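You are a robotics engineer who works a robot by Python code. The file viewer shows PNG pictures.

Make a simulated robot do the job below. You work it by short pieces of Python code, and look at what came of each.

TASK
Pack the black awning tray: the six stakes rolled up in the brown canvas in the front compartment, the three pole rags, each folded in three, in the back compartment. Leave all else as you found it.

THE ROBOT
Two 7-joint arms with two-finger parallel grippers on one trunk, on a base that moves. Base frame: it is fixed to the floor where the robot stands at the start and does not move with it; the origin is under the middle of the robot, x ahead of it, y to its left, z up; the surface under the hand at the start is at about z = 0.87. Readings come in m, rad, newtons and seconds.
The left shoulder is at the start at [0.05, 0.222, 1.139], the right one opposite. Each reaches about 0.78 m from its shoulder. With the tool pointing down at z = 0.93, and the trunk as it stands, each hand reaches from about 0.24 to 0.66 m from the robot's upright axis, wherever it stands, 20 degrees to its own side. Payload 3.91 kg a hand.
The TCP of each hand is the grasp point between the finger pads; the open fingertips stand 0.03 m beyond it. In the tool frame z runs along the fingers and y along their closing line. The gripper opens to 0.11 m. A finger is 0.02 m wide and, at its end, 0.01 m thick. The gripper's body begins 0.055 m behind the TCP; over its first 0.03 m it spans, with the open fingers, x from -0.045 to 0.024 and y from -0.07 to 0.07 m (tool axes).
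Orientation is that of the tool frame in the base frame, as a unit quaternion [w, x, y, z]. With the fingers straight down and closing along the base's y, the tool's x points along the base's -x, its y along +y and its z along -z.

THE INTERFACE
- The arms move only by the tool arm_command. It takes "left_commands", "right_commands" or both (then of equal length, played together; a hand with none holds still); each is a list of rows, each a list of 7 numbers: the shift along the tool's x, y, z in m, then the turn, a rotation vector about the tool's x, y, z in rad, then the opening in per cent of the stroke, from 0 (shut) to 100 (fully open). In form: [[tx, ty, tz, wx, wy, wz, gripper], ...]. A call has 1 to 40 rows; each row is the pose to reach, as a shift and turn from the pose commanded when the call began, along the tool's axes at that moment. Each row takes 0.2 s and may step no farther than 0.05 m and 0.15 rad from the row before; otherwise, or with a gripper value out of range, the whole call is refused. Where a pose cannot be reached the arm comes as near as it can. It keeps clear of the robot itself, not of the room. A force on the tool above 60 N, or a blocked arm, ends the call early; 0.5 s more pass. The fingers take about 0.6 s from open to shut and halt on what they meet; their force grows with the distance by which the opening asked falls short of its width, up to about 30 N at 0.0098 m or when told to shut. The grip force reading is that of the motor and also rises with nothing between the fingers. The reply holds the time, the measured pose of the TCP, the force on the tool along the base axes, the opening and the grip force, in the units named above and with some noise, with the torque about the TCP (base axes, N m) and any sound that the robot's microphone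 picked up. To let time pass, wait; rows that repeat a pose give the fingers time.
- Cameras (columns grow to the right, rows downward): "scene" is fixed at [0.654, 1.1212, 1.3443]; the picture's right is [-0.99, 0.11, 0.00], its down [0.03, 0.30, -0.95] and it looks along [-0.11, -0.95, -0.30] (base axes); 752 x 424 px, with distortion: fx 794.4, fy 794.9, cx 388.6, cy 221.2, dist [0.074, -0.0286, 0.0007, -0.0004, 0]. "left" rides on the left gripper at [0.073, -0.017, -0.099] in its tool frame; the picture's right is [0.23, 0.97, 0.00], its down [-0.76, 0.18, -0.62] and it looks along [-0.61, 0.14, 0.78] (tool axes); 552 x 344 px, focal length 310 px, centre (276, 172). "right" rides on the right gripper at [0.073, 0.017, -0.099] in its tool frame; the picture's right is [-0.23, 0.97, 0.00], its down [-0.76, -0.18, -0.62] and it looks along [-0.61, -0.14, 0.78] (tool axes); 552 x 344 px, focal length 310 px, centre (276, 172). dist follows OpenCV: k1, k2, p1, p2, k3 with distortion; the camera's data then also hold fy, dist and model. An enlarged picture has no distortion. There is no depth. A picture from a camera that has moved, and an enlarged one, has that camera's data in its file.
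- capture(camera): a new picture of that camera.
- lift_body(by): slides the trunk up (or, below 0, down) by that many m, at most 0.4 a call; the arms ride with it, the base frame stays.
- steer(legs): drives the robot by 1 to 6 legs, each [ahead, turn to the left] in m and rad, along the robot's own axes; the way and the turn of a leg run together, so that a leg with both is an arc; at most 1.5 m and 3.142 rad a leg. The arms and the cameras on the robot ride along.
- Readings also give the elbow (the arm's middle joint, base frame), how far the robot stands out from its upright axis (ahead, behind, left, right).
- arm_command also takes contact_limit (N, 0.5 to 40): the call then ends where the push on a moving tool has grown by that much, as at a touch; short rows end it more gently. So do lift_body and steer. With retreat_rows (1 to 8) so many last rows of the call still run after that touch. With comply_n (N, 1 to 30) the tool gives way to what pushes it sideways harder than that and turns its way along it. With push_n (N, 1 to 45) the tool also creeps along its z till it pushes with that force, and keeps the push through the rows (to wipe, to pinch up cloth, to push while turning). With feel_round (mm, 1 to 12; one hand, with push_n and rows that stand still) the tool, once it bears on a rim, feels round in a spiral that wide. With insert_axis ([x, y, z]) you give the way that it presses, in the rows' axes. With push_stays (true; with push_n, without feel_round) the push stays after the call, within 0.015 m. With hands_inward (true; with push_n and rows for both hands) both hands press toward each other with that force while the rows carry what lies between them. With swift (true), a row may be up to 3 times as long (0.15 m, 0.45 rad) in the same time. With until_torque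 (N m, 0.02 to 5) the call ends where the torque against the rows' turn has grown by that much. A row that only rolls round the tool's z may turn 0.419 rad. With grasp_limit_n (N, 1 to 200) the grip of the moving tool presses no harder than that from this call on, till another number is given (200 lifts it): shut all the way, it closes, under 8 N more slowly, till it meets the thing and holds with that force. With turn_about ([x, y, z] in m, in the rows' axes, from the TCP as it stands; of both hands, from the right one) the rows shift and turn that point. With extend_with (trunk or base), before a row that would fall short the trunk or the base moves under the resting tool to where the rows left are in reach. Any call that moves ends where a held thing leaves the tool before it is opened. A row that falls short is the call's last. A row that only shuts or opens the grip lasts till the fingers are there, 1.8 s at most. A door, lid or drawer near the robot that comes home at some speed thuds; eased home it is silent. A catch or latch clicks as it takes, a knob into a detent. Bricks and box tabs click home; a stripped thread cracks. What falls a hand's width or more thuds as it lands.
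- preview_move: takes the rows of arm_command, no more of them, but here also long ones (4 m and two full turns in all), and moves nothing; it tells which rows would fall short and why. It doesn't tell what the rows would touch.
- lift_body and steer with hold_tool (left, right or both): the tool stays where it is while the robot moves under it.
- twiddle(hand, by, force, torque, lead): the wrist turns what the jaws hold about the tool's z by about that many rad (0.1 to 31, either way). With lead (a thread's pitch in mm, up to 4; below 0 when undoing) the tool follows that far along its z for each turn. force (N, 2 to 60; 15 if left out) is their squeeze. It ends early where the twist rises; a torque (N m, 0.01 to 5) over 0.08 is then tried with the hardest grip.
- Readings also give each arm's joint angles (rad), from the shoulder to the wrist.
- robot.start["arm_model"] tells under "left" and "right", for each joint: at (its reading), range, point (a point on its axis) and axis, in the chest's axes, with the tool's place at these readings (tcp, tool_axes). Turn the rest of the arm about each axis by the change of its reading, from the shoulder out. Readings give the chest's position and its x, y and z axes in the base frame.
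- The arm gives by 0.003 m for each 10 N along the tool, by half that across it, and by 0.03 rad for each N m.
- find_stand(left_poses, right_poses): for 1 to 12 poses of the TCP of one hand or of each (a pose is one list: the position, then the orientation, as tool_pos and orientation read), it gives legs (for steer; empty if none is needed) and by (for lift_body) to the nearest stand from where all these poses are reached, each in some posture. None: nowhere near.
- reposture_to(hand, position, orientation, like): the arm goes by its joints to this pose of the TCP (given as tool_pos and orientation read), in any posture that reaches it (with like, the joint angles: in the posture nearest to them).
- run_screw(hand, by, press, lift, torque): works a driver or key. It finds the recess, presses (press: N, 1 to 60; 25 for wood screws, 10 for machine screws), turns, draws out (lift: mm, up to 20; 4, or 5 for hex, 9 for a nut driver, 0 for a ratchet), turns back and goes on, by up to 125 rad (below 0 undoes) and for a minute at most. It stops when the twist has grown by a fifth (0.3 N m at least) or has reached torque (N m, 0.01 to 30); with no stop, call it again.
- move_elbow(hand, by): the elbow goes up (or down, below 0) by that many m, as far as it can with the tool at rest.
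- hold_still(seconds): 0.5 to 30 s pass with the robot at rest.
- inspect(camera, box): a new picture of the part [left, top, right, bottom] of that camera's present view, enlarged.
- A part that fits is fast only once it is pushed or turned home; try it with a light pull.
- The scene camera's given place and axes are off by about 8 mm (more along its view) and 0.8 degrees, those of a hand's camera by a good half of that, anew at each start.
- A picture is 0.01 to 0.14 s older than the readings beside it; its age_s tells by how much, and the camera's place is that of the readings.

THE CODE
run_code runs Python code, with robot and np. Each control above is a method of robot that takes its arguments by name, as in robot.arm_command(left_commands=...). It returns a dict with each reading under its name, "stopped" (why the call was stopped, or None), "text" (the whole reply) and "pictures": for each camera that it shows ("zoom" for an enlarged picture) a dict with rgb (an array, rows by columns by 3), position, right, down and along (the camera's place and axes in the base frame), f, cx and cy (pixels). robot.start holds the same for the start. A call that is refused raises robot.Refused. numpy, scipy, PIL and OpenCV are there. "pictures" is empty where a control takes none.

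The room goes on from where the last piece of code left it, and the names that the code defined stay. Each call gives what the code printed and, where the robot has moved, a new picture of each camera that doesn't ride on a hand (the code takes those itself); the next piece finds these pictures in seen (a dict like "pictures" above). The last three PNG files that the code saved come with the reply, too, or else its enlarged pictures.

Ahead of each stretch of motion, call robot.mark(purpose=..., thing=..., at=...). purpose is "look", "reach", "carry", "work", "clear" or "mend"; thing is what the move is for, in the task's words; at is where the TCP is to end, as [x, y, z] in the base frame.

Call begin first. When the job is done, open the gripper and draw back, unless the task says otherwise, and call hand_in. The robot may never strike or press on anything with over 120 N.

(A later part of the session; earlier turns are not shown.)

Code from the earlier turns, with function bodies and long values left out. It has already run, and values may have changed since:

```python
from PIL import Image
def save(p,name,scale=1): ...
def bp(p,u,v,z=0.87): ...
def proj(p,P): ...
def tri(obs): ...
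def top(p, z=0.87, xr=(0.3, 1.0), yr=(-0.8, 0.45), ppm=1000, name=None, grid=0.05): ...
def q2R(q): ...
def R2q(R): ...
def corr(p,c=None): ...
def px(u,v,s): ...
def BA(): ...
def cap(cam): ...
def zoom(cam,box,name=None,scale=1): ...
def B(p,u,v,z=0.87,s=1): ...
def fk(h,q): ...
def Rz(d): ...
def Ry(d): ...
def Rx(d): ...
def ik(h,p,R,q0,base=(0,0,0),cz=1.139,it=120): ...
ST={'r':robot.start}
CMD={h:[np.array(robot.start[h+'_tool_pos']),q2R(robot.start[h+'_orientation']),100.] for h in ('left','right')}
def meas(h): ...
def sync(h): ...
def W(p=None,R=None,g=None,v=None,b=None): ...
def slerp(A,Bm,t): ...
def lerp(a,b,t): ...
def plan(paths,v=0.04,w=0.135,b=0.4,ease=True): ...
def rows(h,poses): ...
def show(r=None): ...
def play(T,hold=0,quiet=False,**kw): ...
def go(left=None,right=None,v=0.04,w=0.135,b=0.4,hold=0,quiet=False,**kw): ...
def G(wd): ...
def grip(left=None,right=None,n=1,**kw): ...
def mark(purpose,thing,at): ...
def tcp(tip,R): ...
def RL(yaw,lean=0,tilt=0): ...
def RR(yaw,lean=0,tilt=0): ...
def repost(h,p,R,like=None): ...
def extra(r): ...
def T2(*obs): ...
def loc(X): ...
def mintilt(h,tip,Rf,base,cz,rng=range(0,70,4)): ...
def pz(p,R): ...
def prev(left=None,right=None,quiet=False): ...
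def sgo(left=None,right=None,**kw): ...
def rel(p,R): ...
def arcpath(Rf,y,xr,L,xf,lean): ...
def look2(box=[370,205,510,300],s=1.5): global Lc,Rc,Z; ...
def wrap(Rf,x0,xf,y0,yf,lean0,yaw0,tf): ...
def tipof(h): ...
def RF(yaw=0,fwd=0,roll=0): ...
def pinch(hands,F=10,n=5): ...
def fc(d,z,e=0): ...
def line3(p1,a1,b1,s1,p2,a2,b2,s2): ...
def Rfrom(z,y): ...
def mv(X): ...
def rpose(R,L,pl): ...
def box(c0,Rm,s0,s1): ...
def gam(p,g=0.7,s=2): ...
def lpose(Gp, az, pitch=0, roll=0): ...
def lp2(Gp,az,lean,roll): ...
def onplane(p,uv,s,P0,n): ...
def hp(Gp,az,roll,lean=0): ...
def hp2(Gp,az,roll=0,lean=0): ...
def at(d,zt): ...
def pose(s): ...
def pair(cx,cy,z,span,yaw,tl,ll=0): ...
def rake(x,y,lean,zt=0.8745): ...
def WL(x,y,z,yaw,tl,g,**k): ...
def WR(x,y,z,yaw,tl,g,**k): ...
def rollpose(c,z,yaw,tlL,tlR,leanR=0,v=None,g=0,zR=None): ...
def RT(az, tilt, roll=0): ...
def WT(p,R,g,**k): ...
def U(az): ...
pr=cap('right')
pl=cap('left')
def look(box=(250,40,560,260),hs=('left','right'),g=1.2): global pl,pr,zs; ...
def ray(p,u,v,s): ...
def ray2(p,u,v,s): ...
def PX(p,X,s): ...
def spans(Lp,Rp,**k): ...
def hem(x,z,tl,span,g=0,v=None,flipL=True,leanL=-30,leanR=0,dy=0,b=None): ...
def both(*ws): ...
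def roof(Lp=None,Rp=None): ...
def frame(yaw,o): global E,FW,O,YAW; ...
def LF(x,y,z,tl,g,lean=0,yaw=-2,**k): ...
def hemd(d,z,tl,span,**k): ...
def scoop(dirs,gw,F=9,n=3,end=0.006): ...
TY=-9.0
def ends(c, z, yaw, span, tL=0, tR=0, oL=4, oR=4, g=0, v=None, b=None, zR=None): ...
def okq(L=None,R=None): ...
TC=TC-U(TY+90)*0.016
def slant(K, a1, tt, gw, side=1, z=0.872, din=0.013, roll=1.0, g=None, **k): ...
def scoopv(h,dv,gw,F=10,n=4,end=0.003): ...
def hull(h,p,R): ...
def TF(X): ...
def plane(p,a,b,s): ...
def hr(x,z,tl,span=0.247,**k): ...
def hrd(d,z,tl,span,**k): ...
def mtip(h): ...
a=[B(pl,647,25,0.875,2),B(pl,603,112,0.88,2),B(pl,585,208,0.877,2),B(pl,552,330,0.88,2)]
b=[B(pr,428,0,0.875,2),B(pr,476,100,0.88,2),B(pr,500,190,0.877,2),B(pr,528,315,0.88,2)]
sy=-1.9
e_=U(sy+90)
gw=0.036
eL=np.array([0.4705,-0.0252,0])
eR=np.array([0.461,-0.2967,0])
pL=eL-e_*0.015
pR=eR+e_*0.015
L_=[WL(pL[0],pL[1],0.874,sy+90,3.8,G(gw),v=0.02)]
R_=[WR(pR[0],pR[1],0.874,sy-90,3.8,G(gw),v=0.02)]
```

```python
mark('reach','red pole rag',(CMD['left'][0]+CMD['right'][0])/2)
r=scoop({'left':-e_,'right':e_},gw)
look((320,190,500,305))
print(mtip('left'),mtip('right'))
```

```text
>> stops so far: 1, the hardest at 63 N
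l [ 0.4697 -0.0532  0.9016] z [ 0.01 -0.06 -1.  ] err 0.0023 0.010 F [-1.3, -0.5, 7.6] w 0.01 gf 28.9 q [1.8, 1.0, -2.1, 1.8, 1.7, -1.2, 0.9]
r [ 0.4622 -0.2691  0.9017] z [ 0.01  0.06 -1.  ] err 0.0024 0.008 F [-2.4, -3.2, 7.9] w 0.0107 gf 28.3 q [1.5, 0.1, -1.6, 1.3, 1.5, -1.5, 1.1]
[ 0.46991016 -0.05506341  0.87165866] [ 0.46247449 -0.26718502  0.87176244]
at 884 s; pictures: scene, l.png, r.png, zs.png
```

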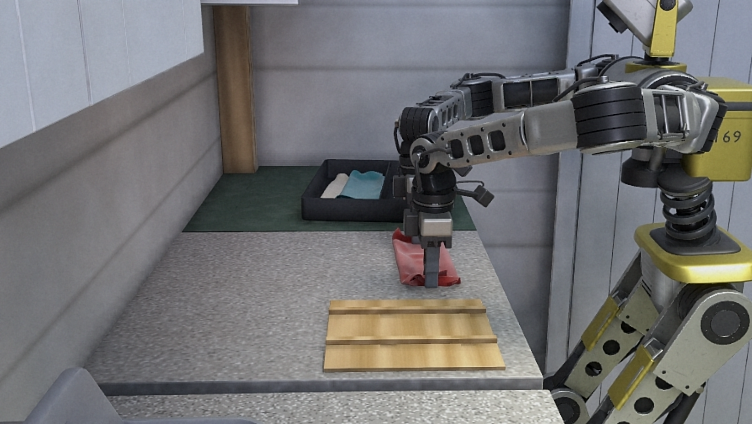

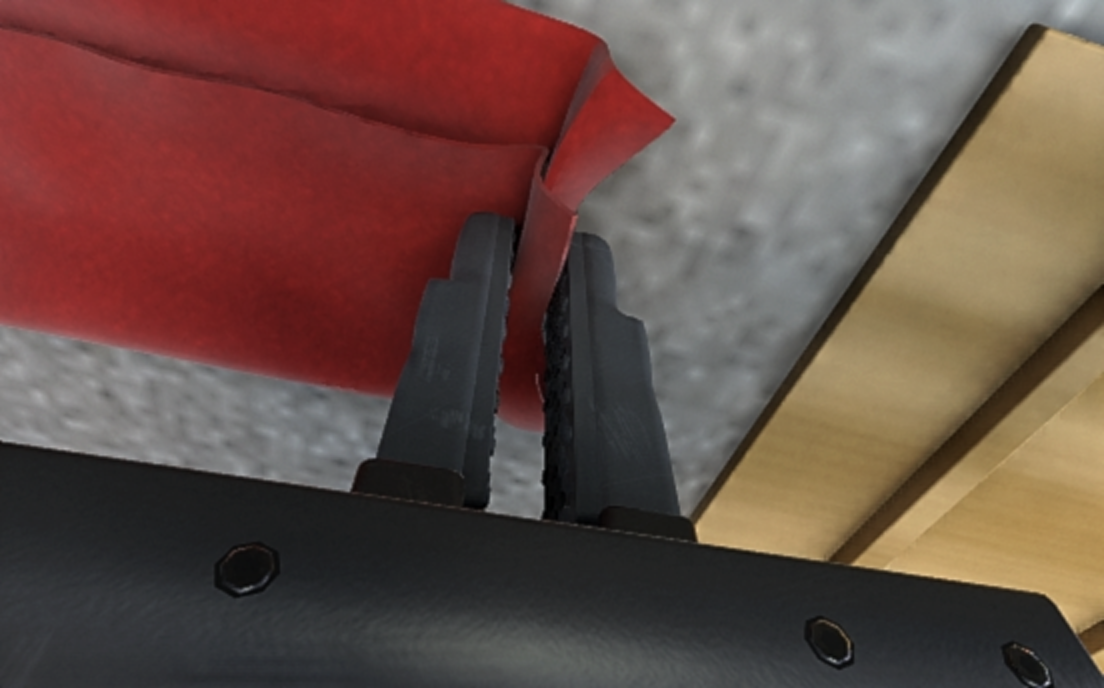

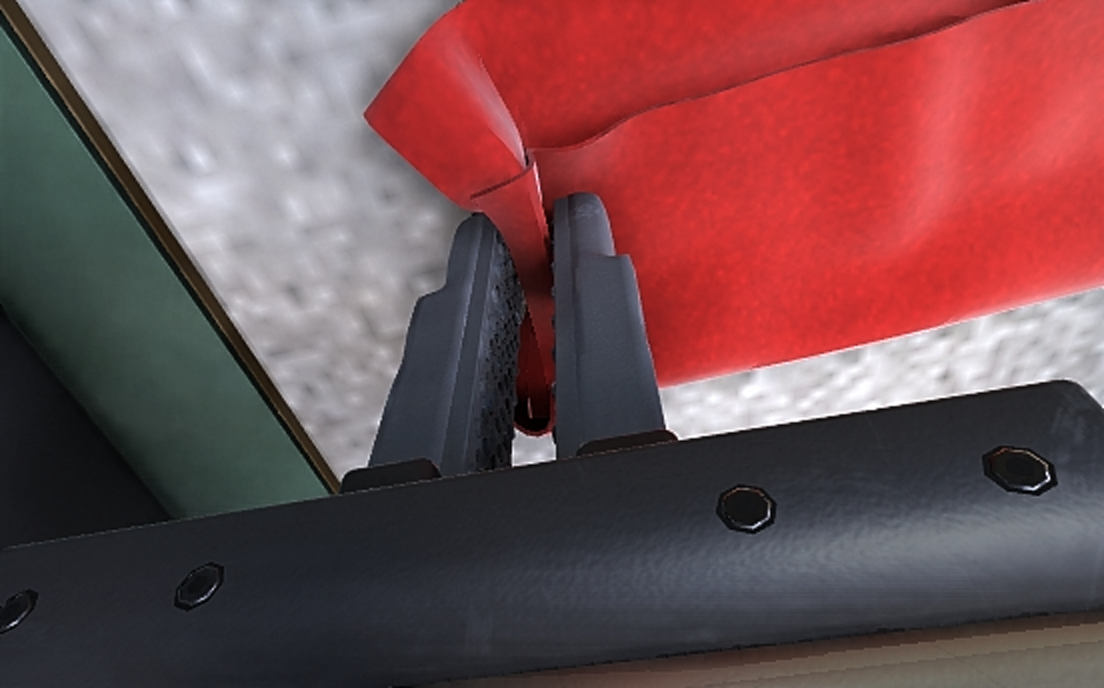

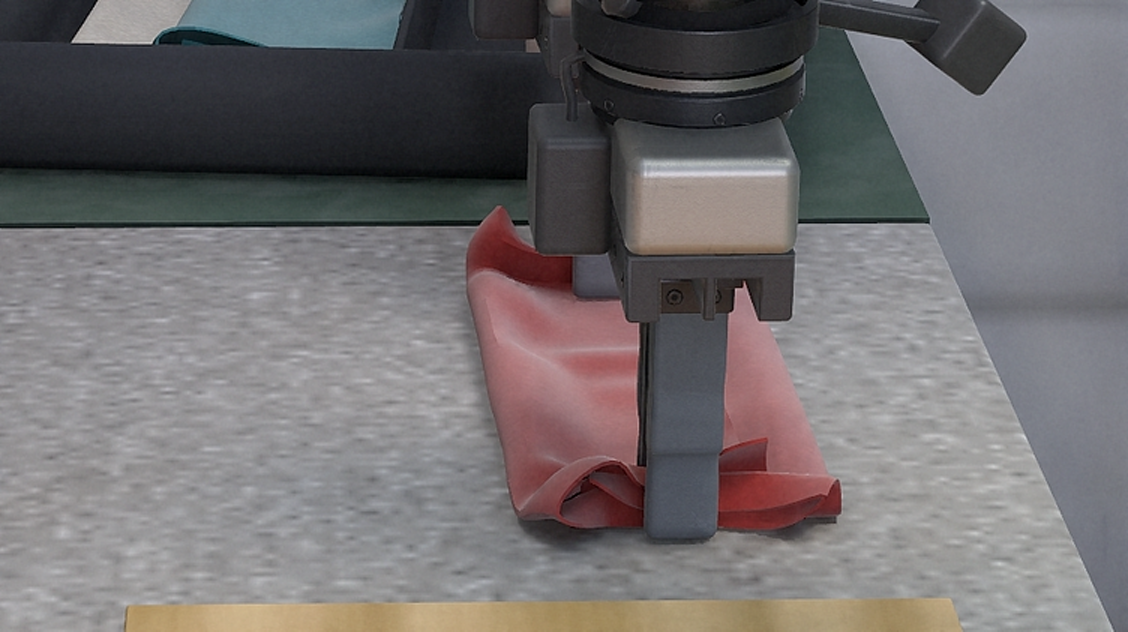

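```python
tl_,tr_=mtip('left'),mtip('right'); c0=(tl_+tr_)/2; sp=np.linalg.norm((tl_-tr_)[:2])
sy=np.degrees(np.arctan2(-(tl_-tr_)[0],(tl_-tr_)[1])); print(c0,sp,sy)
L_,R_=both(ends(c0,0.90,sy,sp+0.002,0,0,4,4,v=0.02),ends(c0+[0,-0.015,0],0.975,sy,sp+0.006,6,3,6,4,v=0.03))
print(okq(L_,R_)); roof(L_,R_)
mark('carry','red pole rag',(L_[-1]['p']+R_[-1]['p'])/2)
r=sgo(L_,R_)
look((300,150,500,305))
```

```text
[ 0.46619233 -0.16112422  0.87171055] 0.21225190076069933 -2.0076122160313994
True
left max x above 1.275: 0.000  max z beyond 0.55: 0.000  min z of body 0.958
right max x above 1.275: 0.000  max z beyond 0.55: 0.000  min z of body 0.958
>> stops so far: 1, the hardest at 63 N
l [ 0.4661 -0.0635  1.0039] z [ 0.1  -0.11 -0.99] err 0.0012 0.007 F [0.1, 1.2, -0.9] w 0.0097 gf 27.9 q [2.0, 1.0, -2.0, 1.9, 1.8, -1.4, 0.9]
r [ 0.4597 -0.2867  1.0034] z [ 0.05  0.07 -1.  ] err 0.0019 0.003 F [-1.2, 0.1, -0.1] w 0.0105 gf 27.6 q [1.6, 0.2, -1.4, 1.4, 1.6, -1.6, 1.2]
at 886 s; pictures: scene, l.png, r.png, zs.png
```

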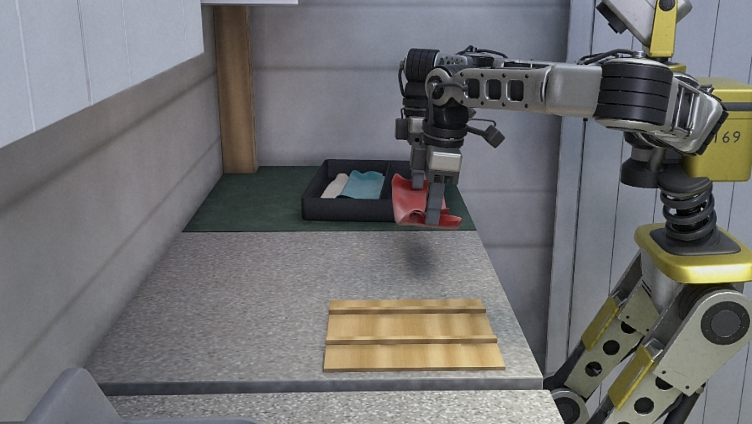

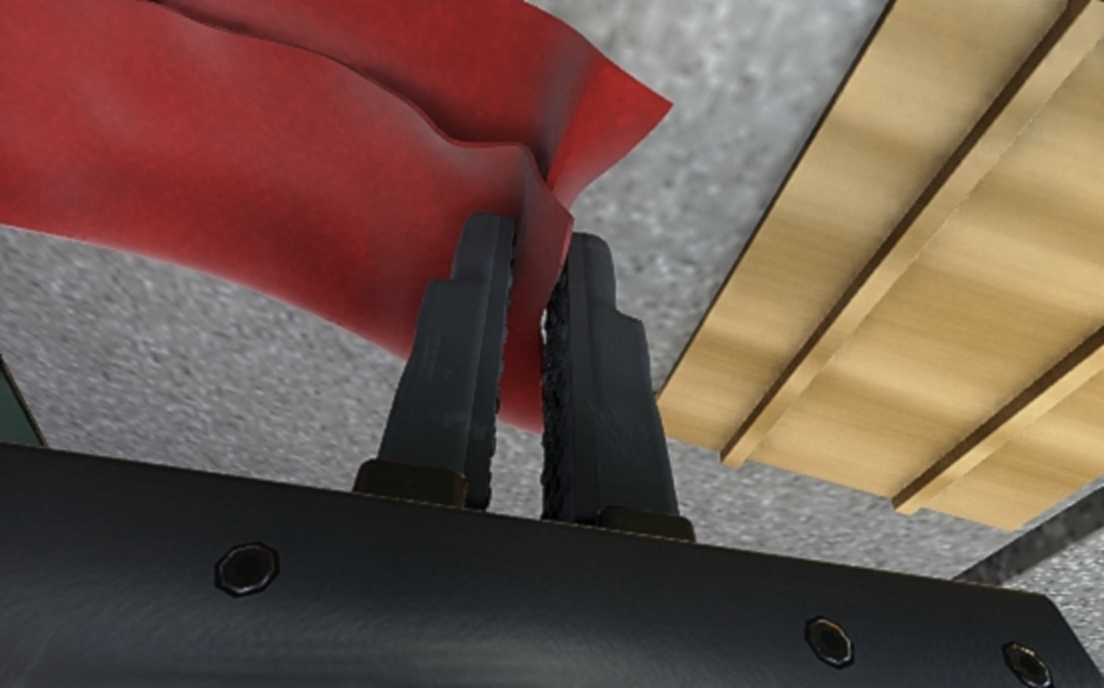

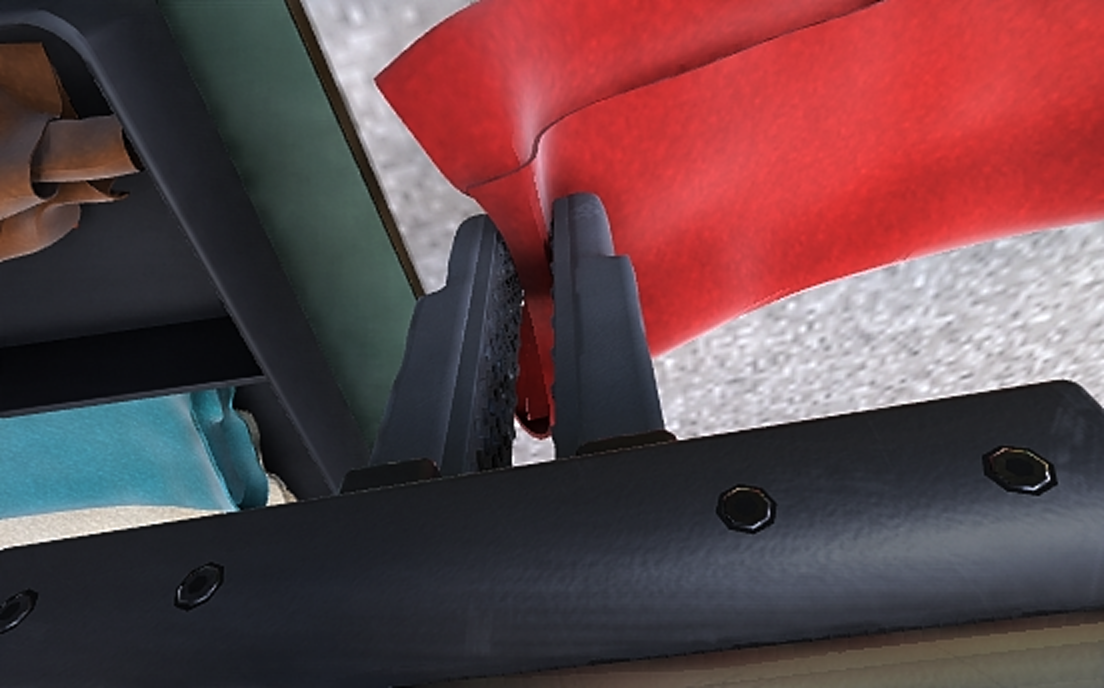

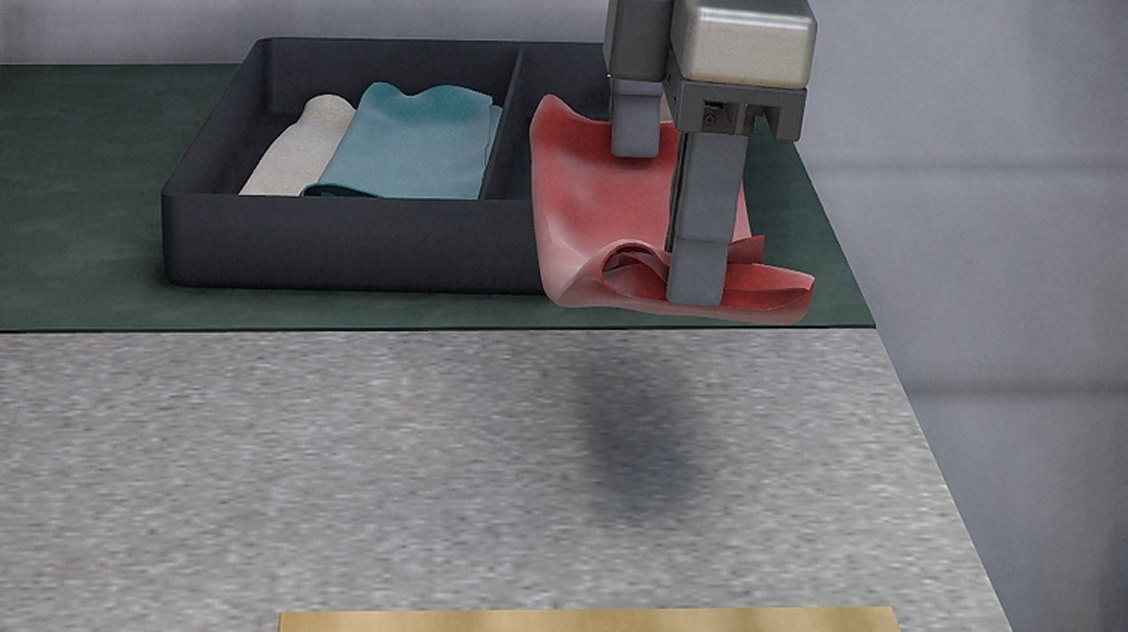

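```python
sync('left');sync('right')
sp=0.218
ct=np.array([TC[0],TC[1],0])+U(TY)*0.018+U(TY+90)*0.004
cm=np.array([0.50,-0.36,0])
L_,R_=both(ends(cm,0.99,-5,sp,16,7,8,1),ends(ct+U(TY+90)*0.02,0.99,TY,sp,27,11,11,-2),ends(ct,0.965,TY,sp,27,11,11,-2))
print(ct,okq(L_,R_)); roof(L_,R_)
L2,R2=both(ends(cm,0.99,-5,sp,16,7,8,1),ends(ct+U(TY+90)*0.02,0.99,TY,sp,27,11,11,-2),ends(ct,0.965,TY,sp,27,11,11,-2),ends(ct,0.897,TY,sp,27,11,11,-2))
print(prev(L2,R2,True))
```

```text
[ 0.58590118 -0.58966808  0.        ] True
left max x above 1.275: 0.000  max z beyond 0.55: 1.214  min z of body 1.015
right max x above 1.275: 0.000  max z beyond 0.55: 1.248  min z of body 1.041
True
at 886 s; pictures: scene
```

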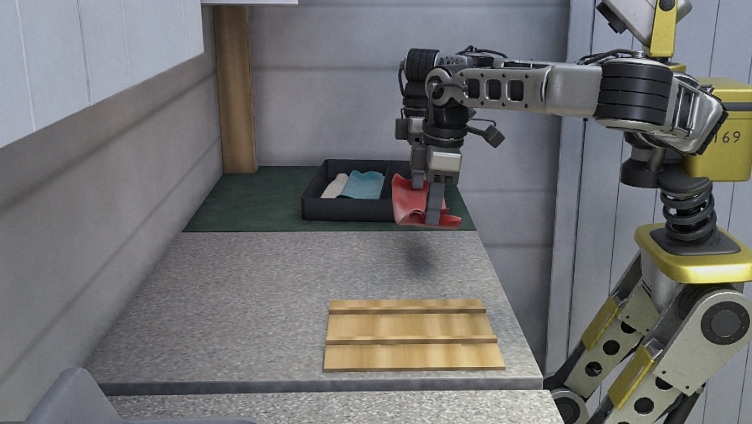

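```python
mark('carry','red pole rag',(L2[-1]['p']+R2[-1]['p'])/2)
r=sgo(L_,R_,v=0.03)
look((270,110,470,250))
print(ST['r']['right_elbow'],ST['r']['left_elbow'],TF(mtip('left')),TF(mtip('right')))
```

```text
>> stops so far: 1, the hardest at 63 N
l [ 0.5918 -0.4745  0.9899] z [ 0.42 -0.24 -0.88] err 0.0020 0.006 F [-1.2, 0.5, 1.3] w 0.0097 gf 28.0 q [1.7, -0.4, -1.8, 0.4, 1.6, -1.1, 0.9]
r [ 0.5625 -0.6964  0.9939] z [ 0.18 -0.06 -0.98] err 0.0014 0.002 F [0.4, 2.2, 3.1] w 0.0105 gf 27.9 q [1.6, 0.7, -1.4, 0.9, 1.4, -1.5, 0.2]
[0.241, -0.689, 1.143] [0.323, -0.211, 1.157] [0.0194 0.1137 0.9636] [ 0.0174 -0.1061  0.9645]
at 890 s; pictures: scene, l.png, r.png, zs.png
```

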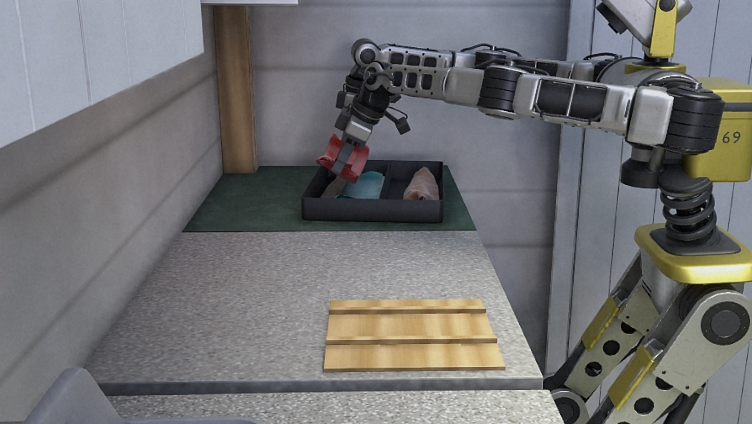

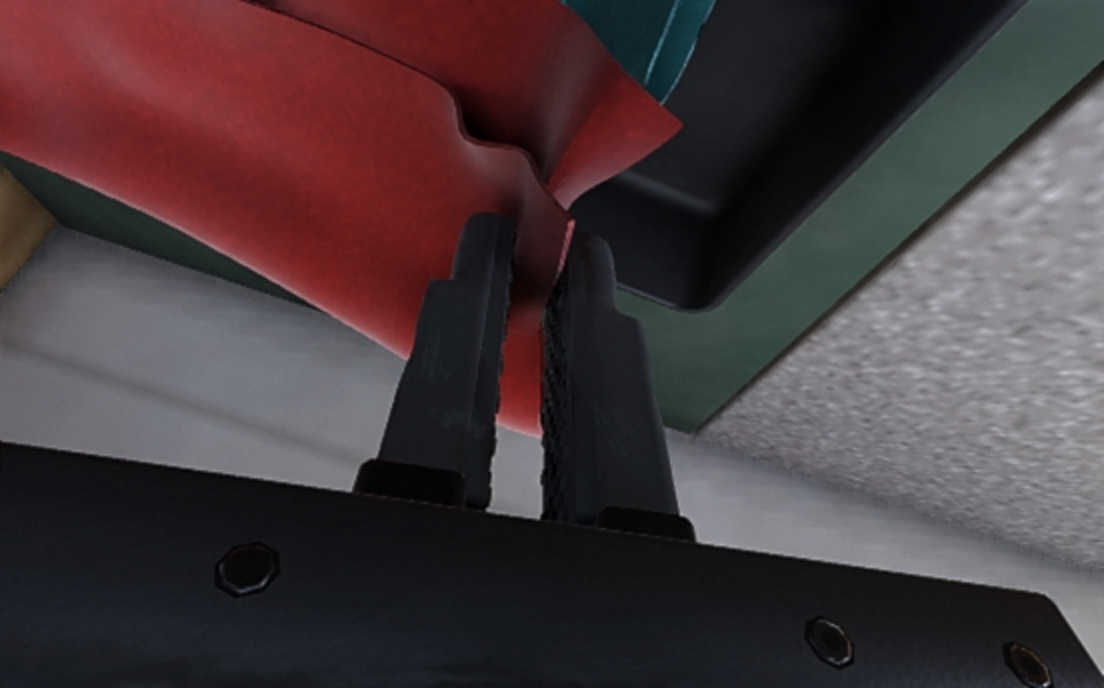

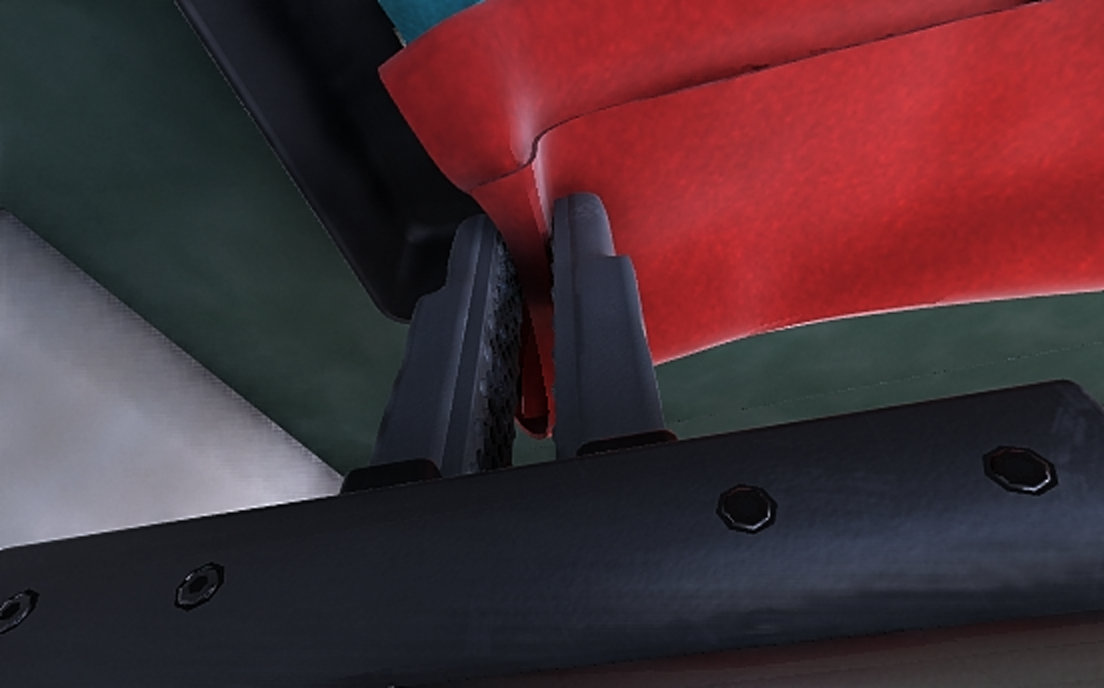

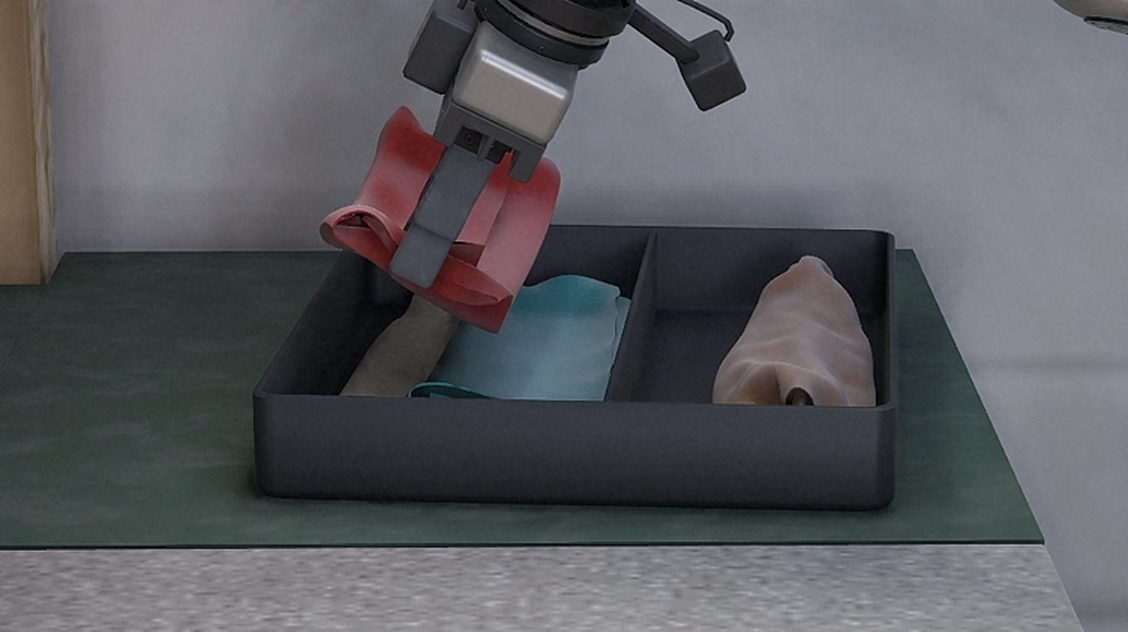

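```python
u_=U(TY)
L_,R_=both(ends(ct-u_*0.005,0.925,TY,sp,26,10,11,-2,v=0.025),ends(ct+u_*0.002,0.897,TY,sp,27,10,11,-2,v=0.015,zR=0.894))
print(okq(L_,R_))
r=sgo(L_,R_)
look((270,110,470,250))
print(TF(mtip('left')),TF(mtip('right')))
```

```text
True
>> stops so far: 1, the hardest at 63 N
l [ 0.593  -0.4733  0.9212] z [ 0.42 -0.24 -0.87] err 0.0029 0.004 F [-3.1, -1.1, 2.0] w 0.0097 gf 28.5 q [1.5, -0.4, -1.6, 0.4, 1.3, -1.0, 0.9]
r [ 0.5652 -0.6962  0.923 ] z [ 0.17 -0.06 -0.98] err 0.0009 0.003 F [-2.1, -0.4, 2.0] w 0.0105 gf 27.6 q [1.5, 0.7, -1.5, 0.9, 1.4, -1.4, 0.2]
[0.0205 0.115  0.895 ] [ 0.0195 -0.1055  0.8935]
at 892 s; pictures: scene, l.png, r.png, zs.png
```

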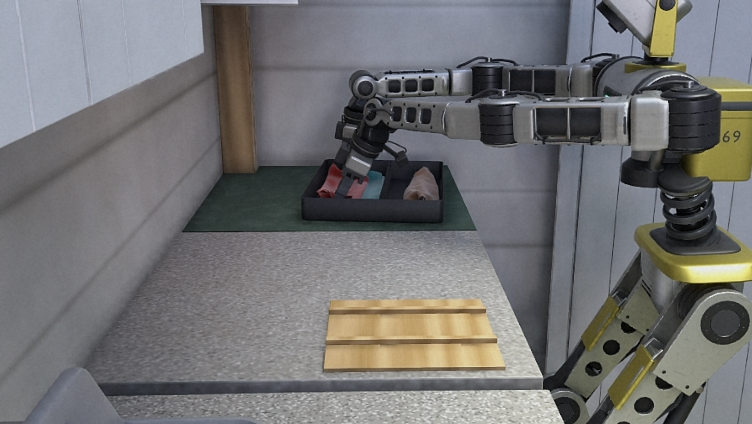

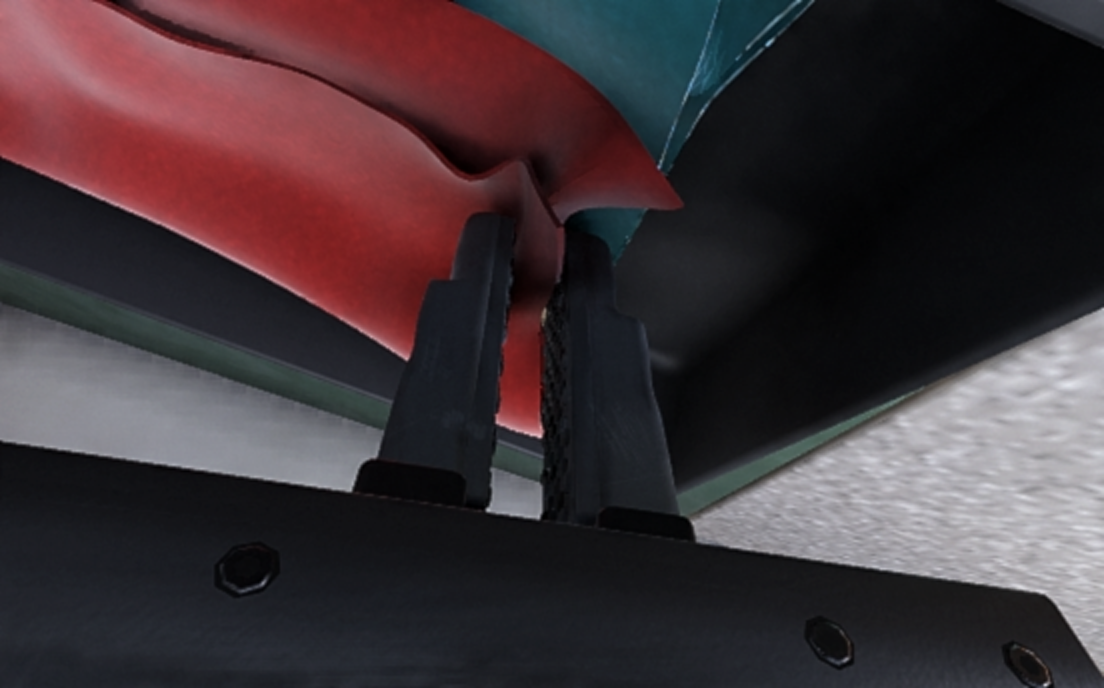

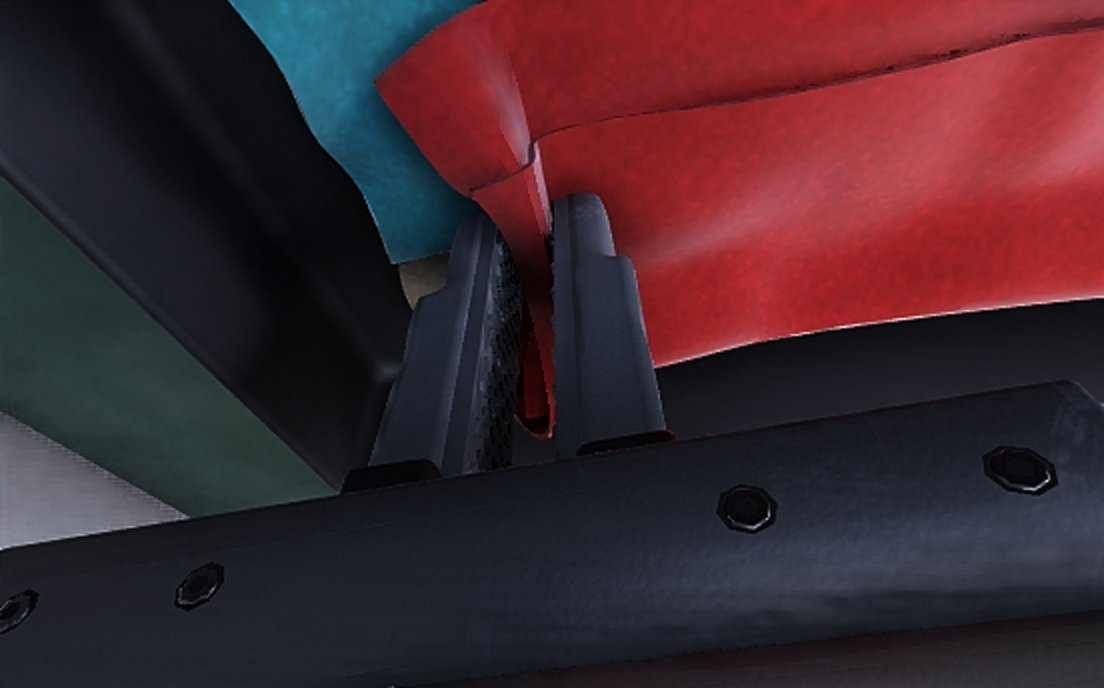

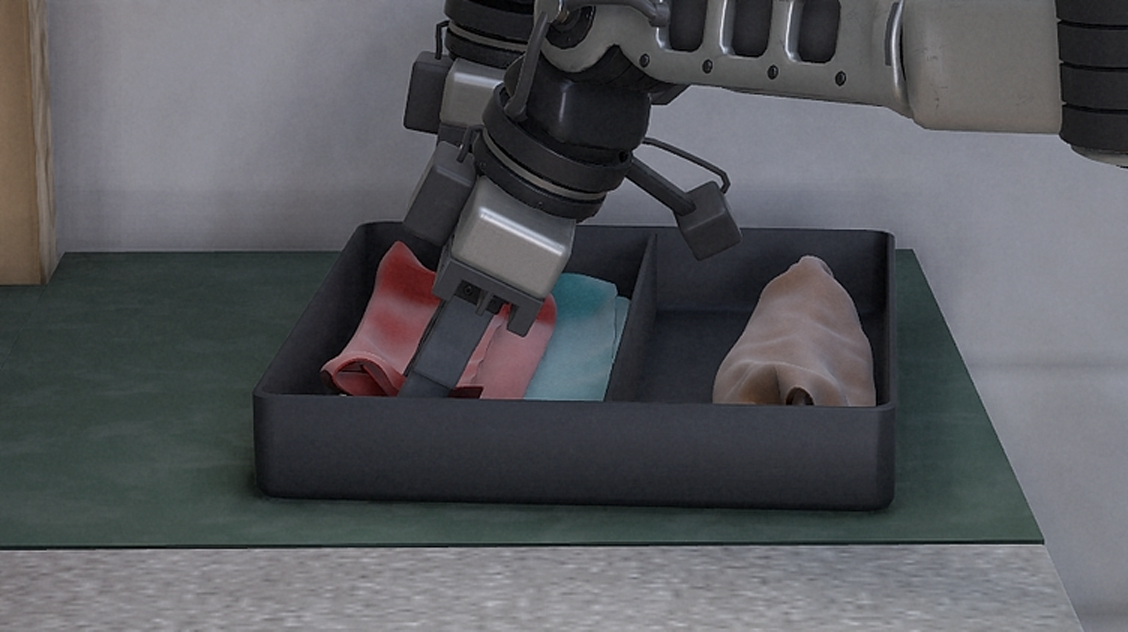

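```python
c1=ct+u_*0.002
L_,R_=both(ends(c1,0.898,TY,sp+0.007,27,10,11,-2,g=G(0.017),v=0.006,zR=0.8945),
           ends(c1-U(TY+90)*0.002,0.8975,TY,0.268,27,10,11,-2,g=G(0.017),v=0.01,zR=0.8935,b=0.1),
           ends(c1-u_*0.012-U(TY+90)*0.002,0.965,TY,0.264,26,10,11,-2,g=G(0.024),v=0.025))
print(okq(L_,R_)); print([TF(w['p']+0.03*w['R'][:,2]) for w in L_+R_])
mark('clear','red pole rag',(L_[-1]['p']+R_[-1]['p'])/2)
r=sgo(L_,R_)
look((270,110,470,250))
print(TF(mtip('left')),TF(mtip('right')))
```

```text
True
[array([0.02  , 0.1165, 0.898 ]), array([0.02  , 0.136 , 0.8975]), array([0.008, 0.134, 0.965]), array([ 0.02  , -0.1085,  0.8945]), array([ 0.02  , -0.132 ,  0.8935]), array([ 0.008, -0.13 ,  0.965])]
>> stops so far: 1, the hardest at 63 N
l [ 0.5861 -0.4525  0.9895] z [ 0.41 -0.24 -0.88] err 0.0028 0.008 F [-1.0, -0.6, -0.8] w 0.0238 gf 0.0 q [1.6, -0.2, -1.5, 0.7, 1.3, -1.2, 1.0]
r [ 0.5486 -0.7196  0.9943] z [ 0.17 -0.06 -0.98] err 0.0018 0.006 F [-0.3, -1.0, -2.1] w 0.0235 gf 0.1 q [1.6, 0.7, -1.4, 0.9, 1.4, -1.5, 0.2]
[0.01   0.1345 0.9631] [ 0.0068 -0.1311  0.9648]
at 893 s; pictures: scene, l.png, r.png, zs.png
```

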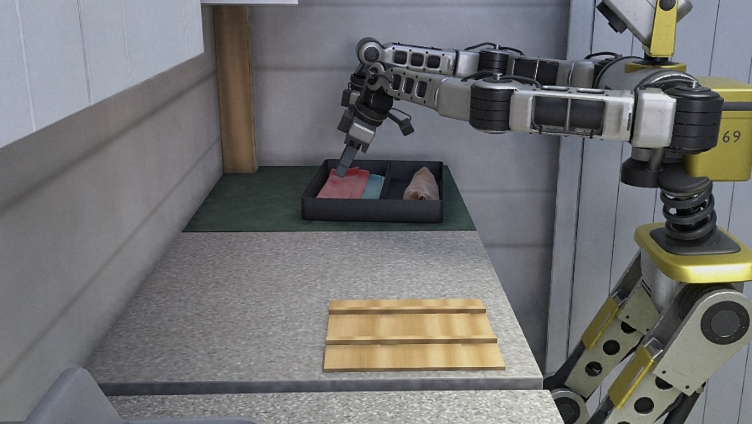

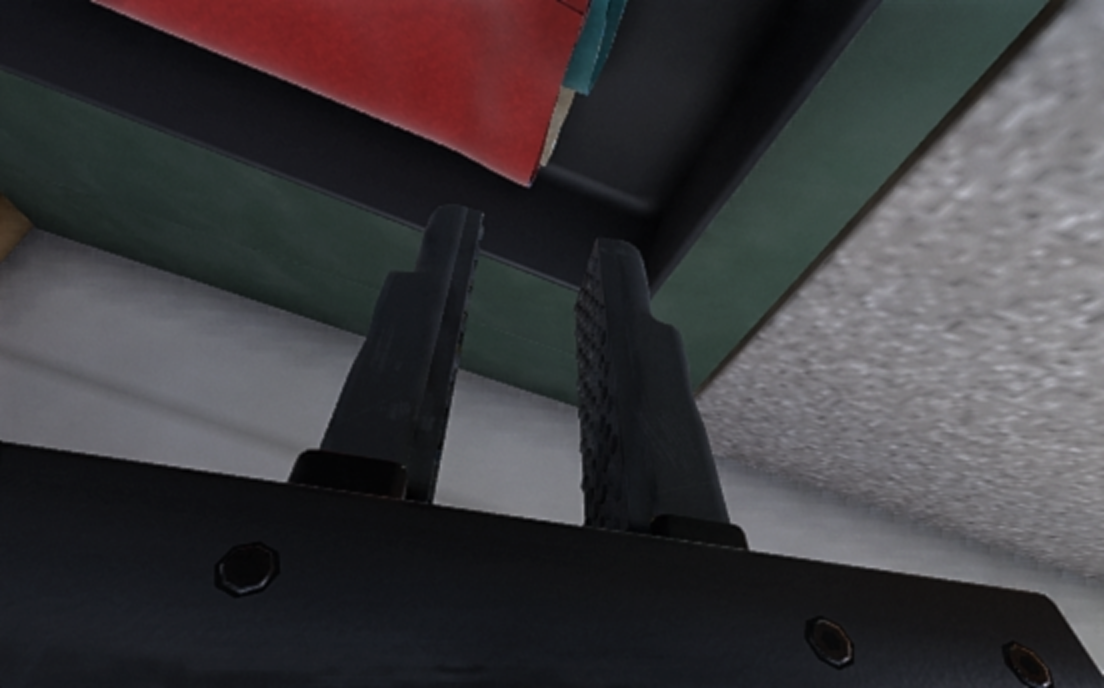

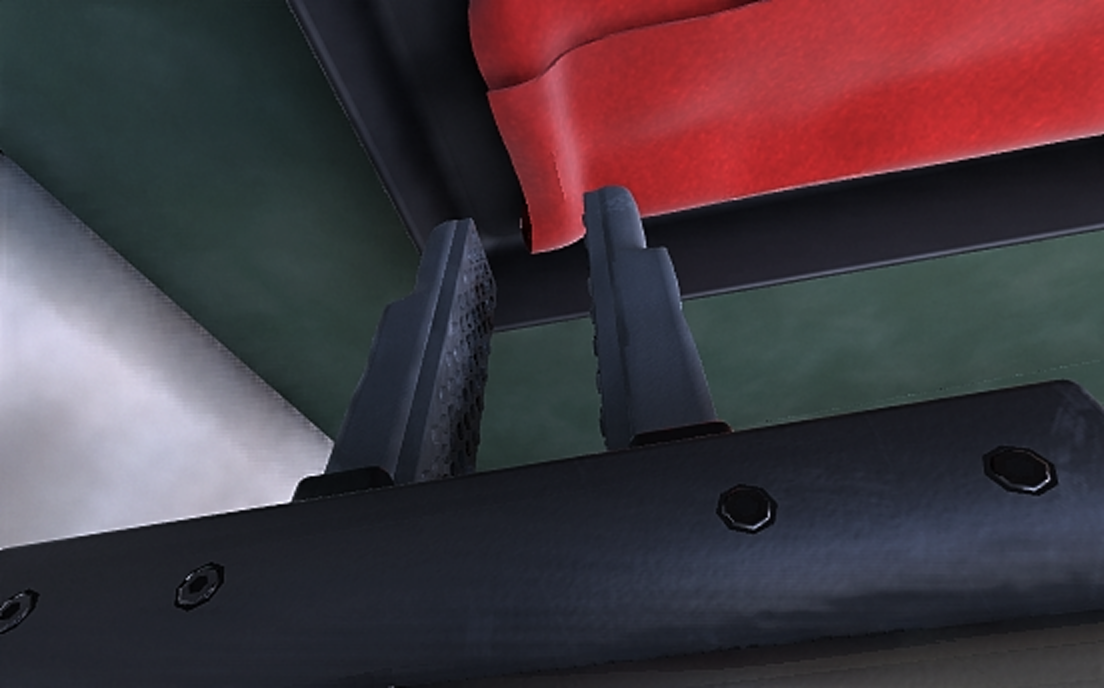

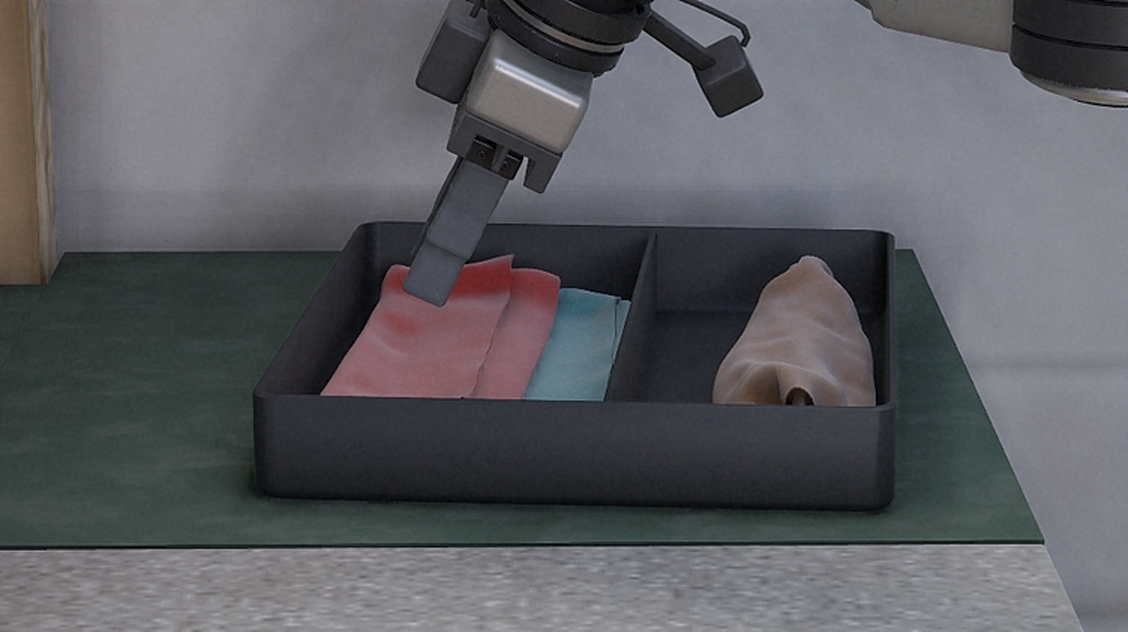

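```python
zs2=zoom('scene',[310,150,400,205]); Image.fromarray(gam(zs2,1.0,1.5)).save('zs2.png')
```

```text
at 893 s; pictures: zs2.png
```

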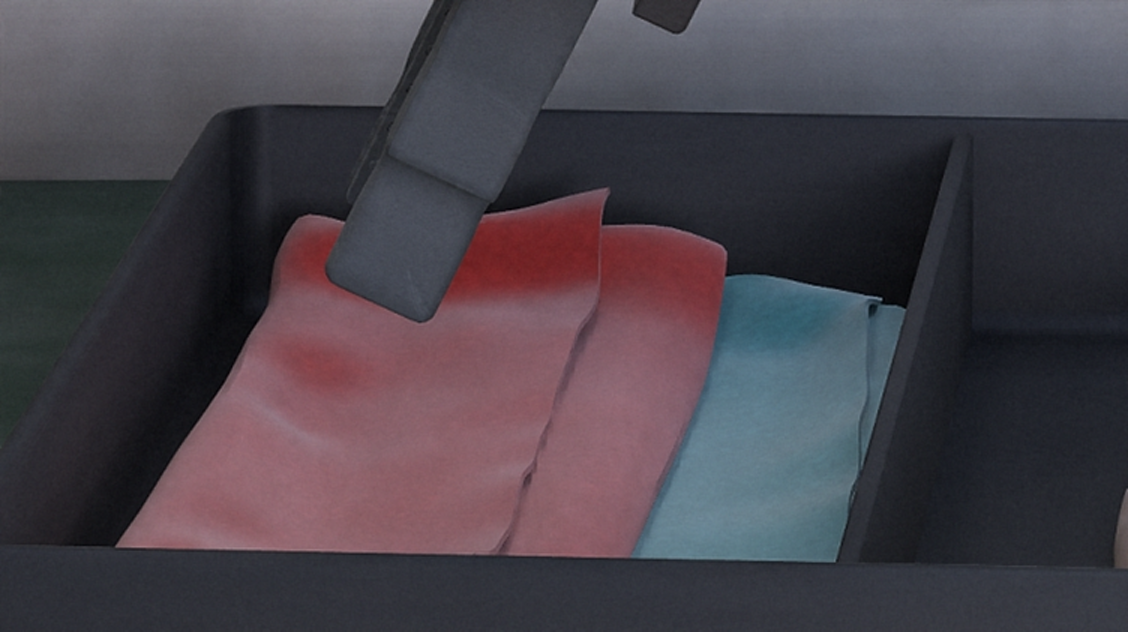

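```python
for o in [((pr,487,92,2),(zs2,609,188,1.5)),((pr,532,252,2),(zs2,303,215,1.5))]:
    X,res=T2(*o); print(X,res,TF(X))
for z in (0.89,0.895,0.90): print(z,TF(B(pl,530,185,z,2)),TF(B(pl,585,12,z,2)),TF(B(pr,1100,135,z,2)),TF(B(pr,645,215,z,2)))
```

```text
[ 0.5415 -0.7325  0.9064] [0.001 0.001] [-0.0035 -0.144   0.9064]
[ 0.6048 -0.7462  0.8991] [0.0014 0.0014] [ 0.0612 -0.1476  0.8991]
0.89 [0.0738 0.1226 0.89  ] [0.0011 0.1238 0.89  ] [0.0652 0.0439 0.89  ] [ 0.063  -0.1054  0.89  ]
0.895 [0.0678 0.123  0.895 ] [-0.0024  0.1241  0.895 ] [0.0612 0.0398 0.895 ] [ 0.0591 -0.1055  0.895 ]
0.9 [0.0619 0.1234 0.9   ] [-0.006   0.1246  0.9   ] [0.0572 0.0357 0.9   ] [ 0.0552 -0.1057  0.9   ]
at 893 s; pictures: none, as the robot has not moved
```

```python
L_=[WL(0.53,-0.39,1.01,TY+90,8,G(0.06),lean=18),WL(0.42,-0.25,1.05,TY+90,3,100,lean=5)]
R_=[WR(0.50,-0.64,1.01,TY-90,-1,G(0.06),lean=9),WR(0.395,-0.51,1.05,TY-90,-2,100,lean=3)]
print(prev(L_,R_,True)); roof(L_,R_)
```

```text
True
left max x above 1.275: 0.490  max z beyond 0.55: 1.169  min z of body 1.026
right max x above 1.275: 0.484  max z beyond 0.55: 1.231  min z of body 1.050
at 893 s; pictures: scene
```

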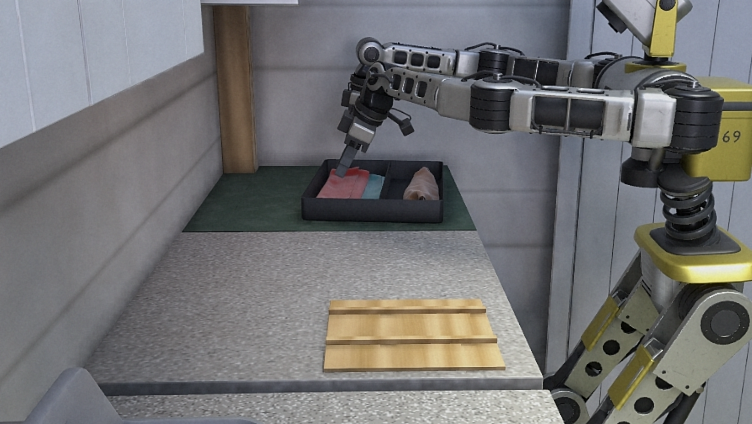

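```python
mark('clear','black awning tray',(L_[-1]['p']+R_[-1]['p'])/2)
r=sgo(L_,R_)
print(ST['r']['right_elbow'],ST['r']['left_elbow'])
look((280,130,470,240))
```

```text
>> stops so far: 1, the hardest at 63 N
l [ 0.419  -0.2479  1.0788] z [ 0.08 -0.06 -0.99] err 0.0017 0.004 F [0.7, -0.6, 0.0] w 0.11 gf 0.1 q [1.8, 0.5, -1.4, 1.8, 1.7, -1.7, 1.3]
r [ 0.3927 -0.5082  1.079 ] z [ 0.05 -0.05 -1.  ] err 0.0014 0.009 F [-0.9, -2.1, 0.9] w 0.1095 gf 0.1 q [1.8, 0.8, -1.4, 1.8, 1.8, -1.8, 1.1]
[0.206, -0.715, 1.193] [0.356, 0.039, 1.192]
at 896 s; pictures: scene, l.png, r.png, zs.png
```

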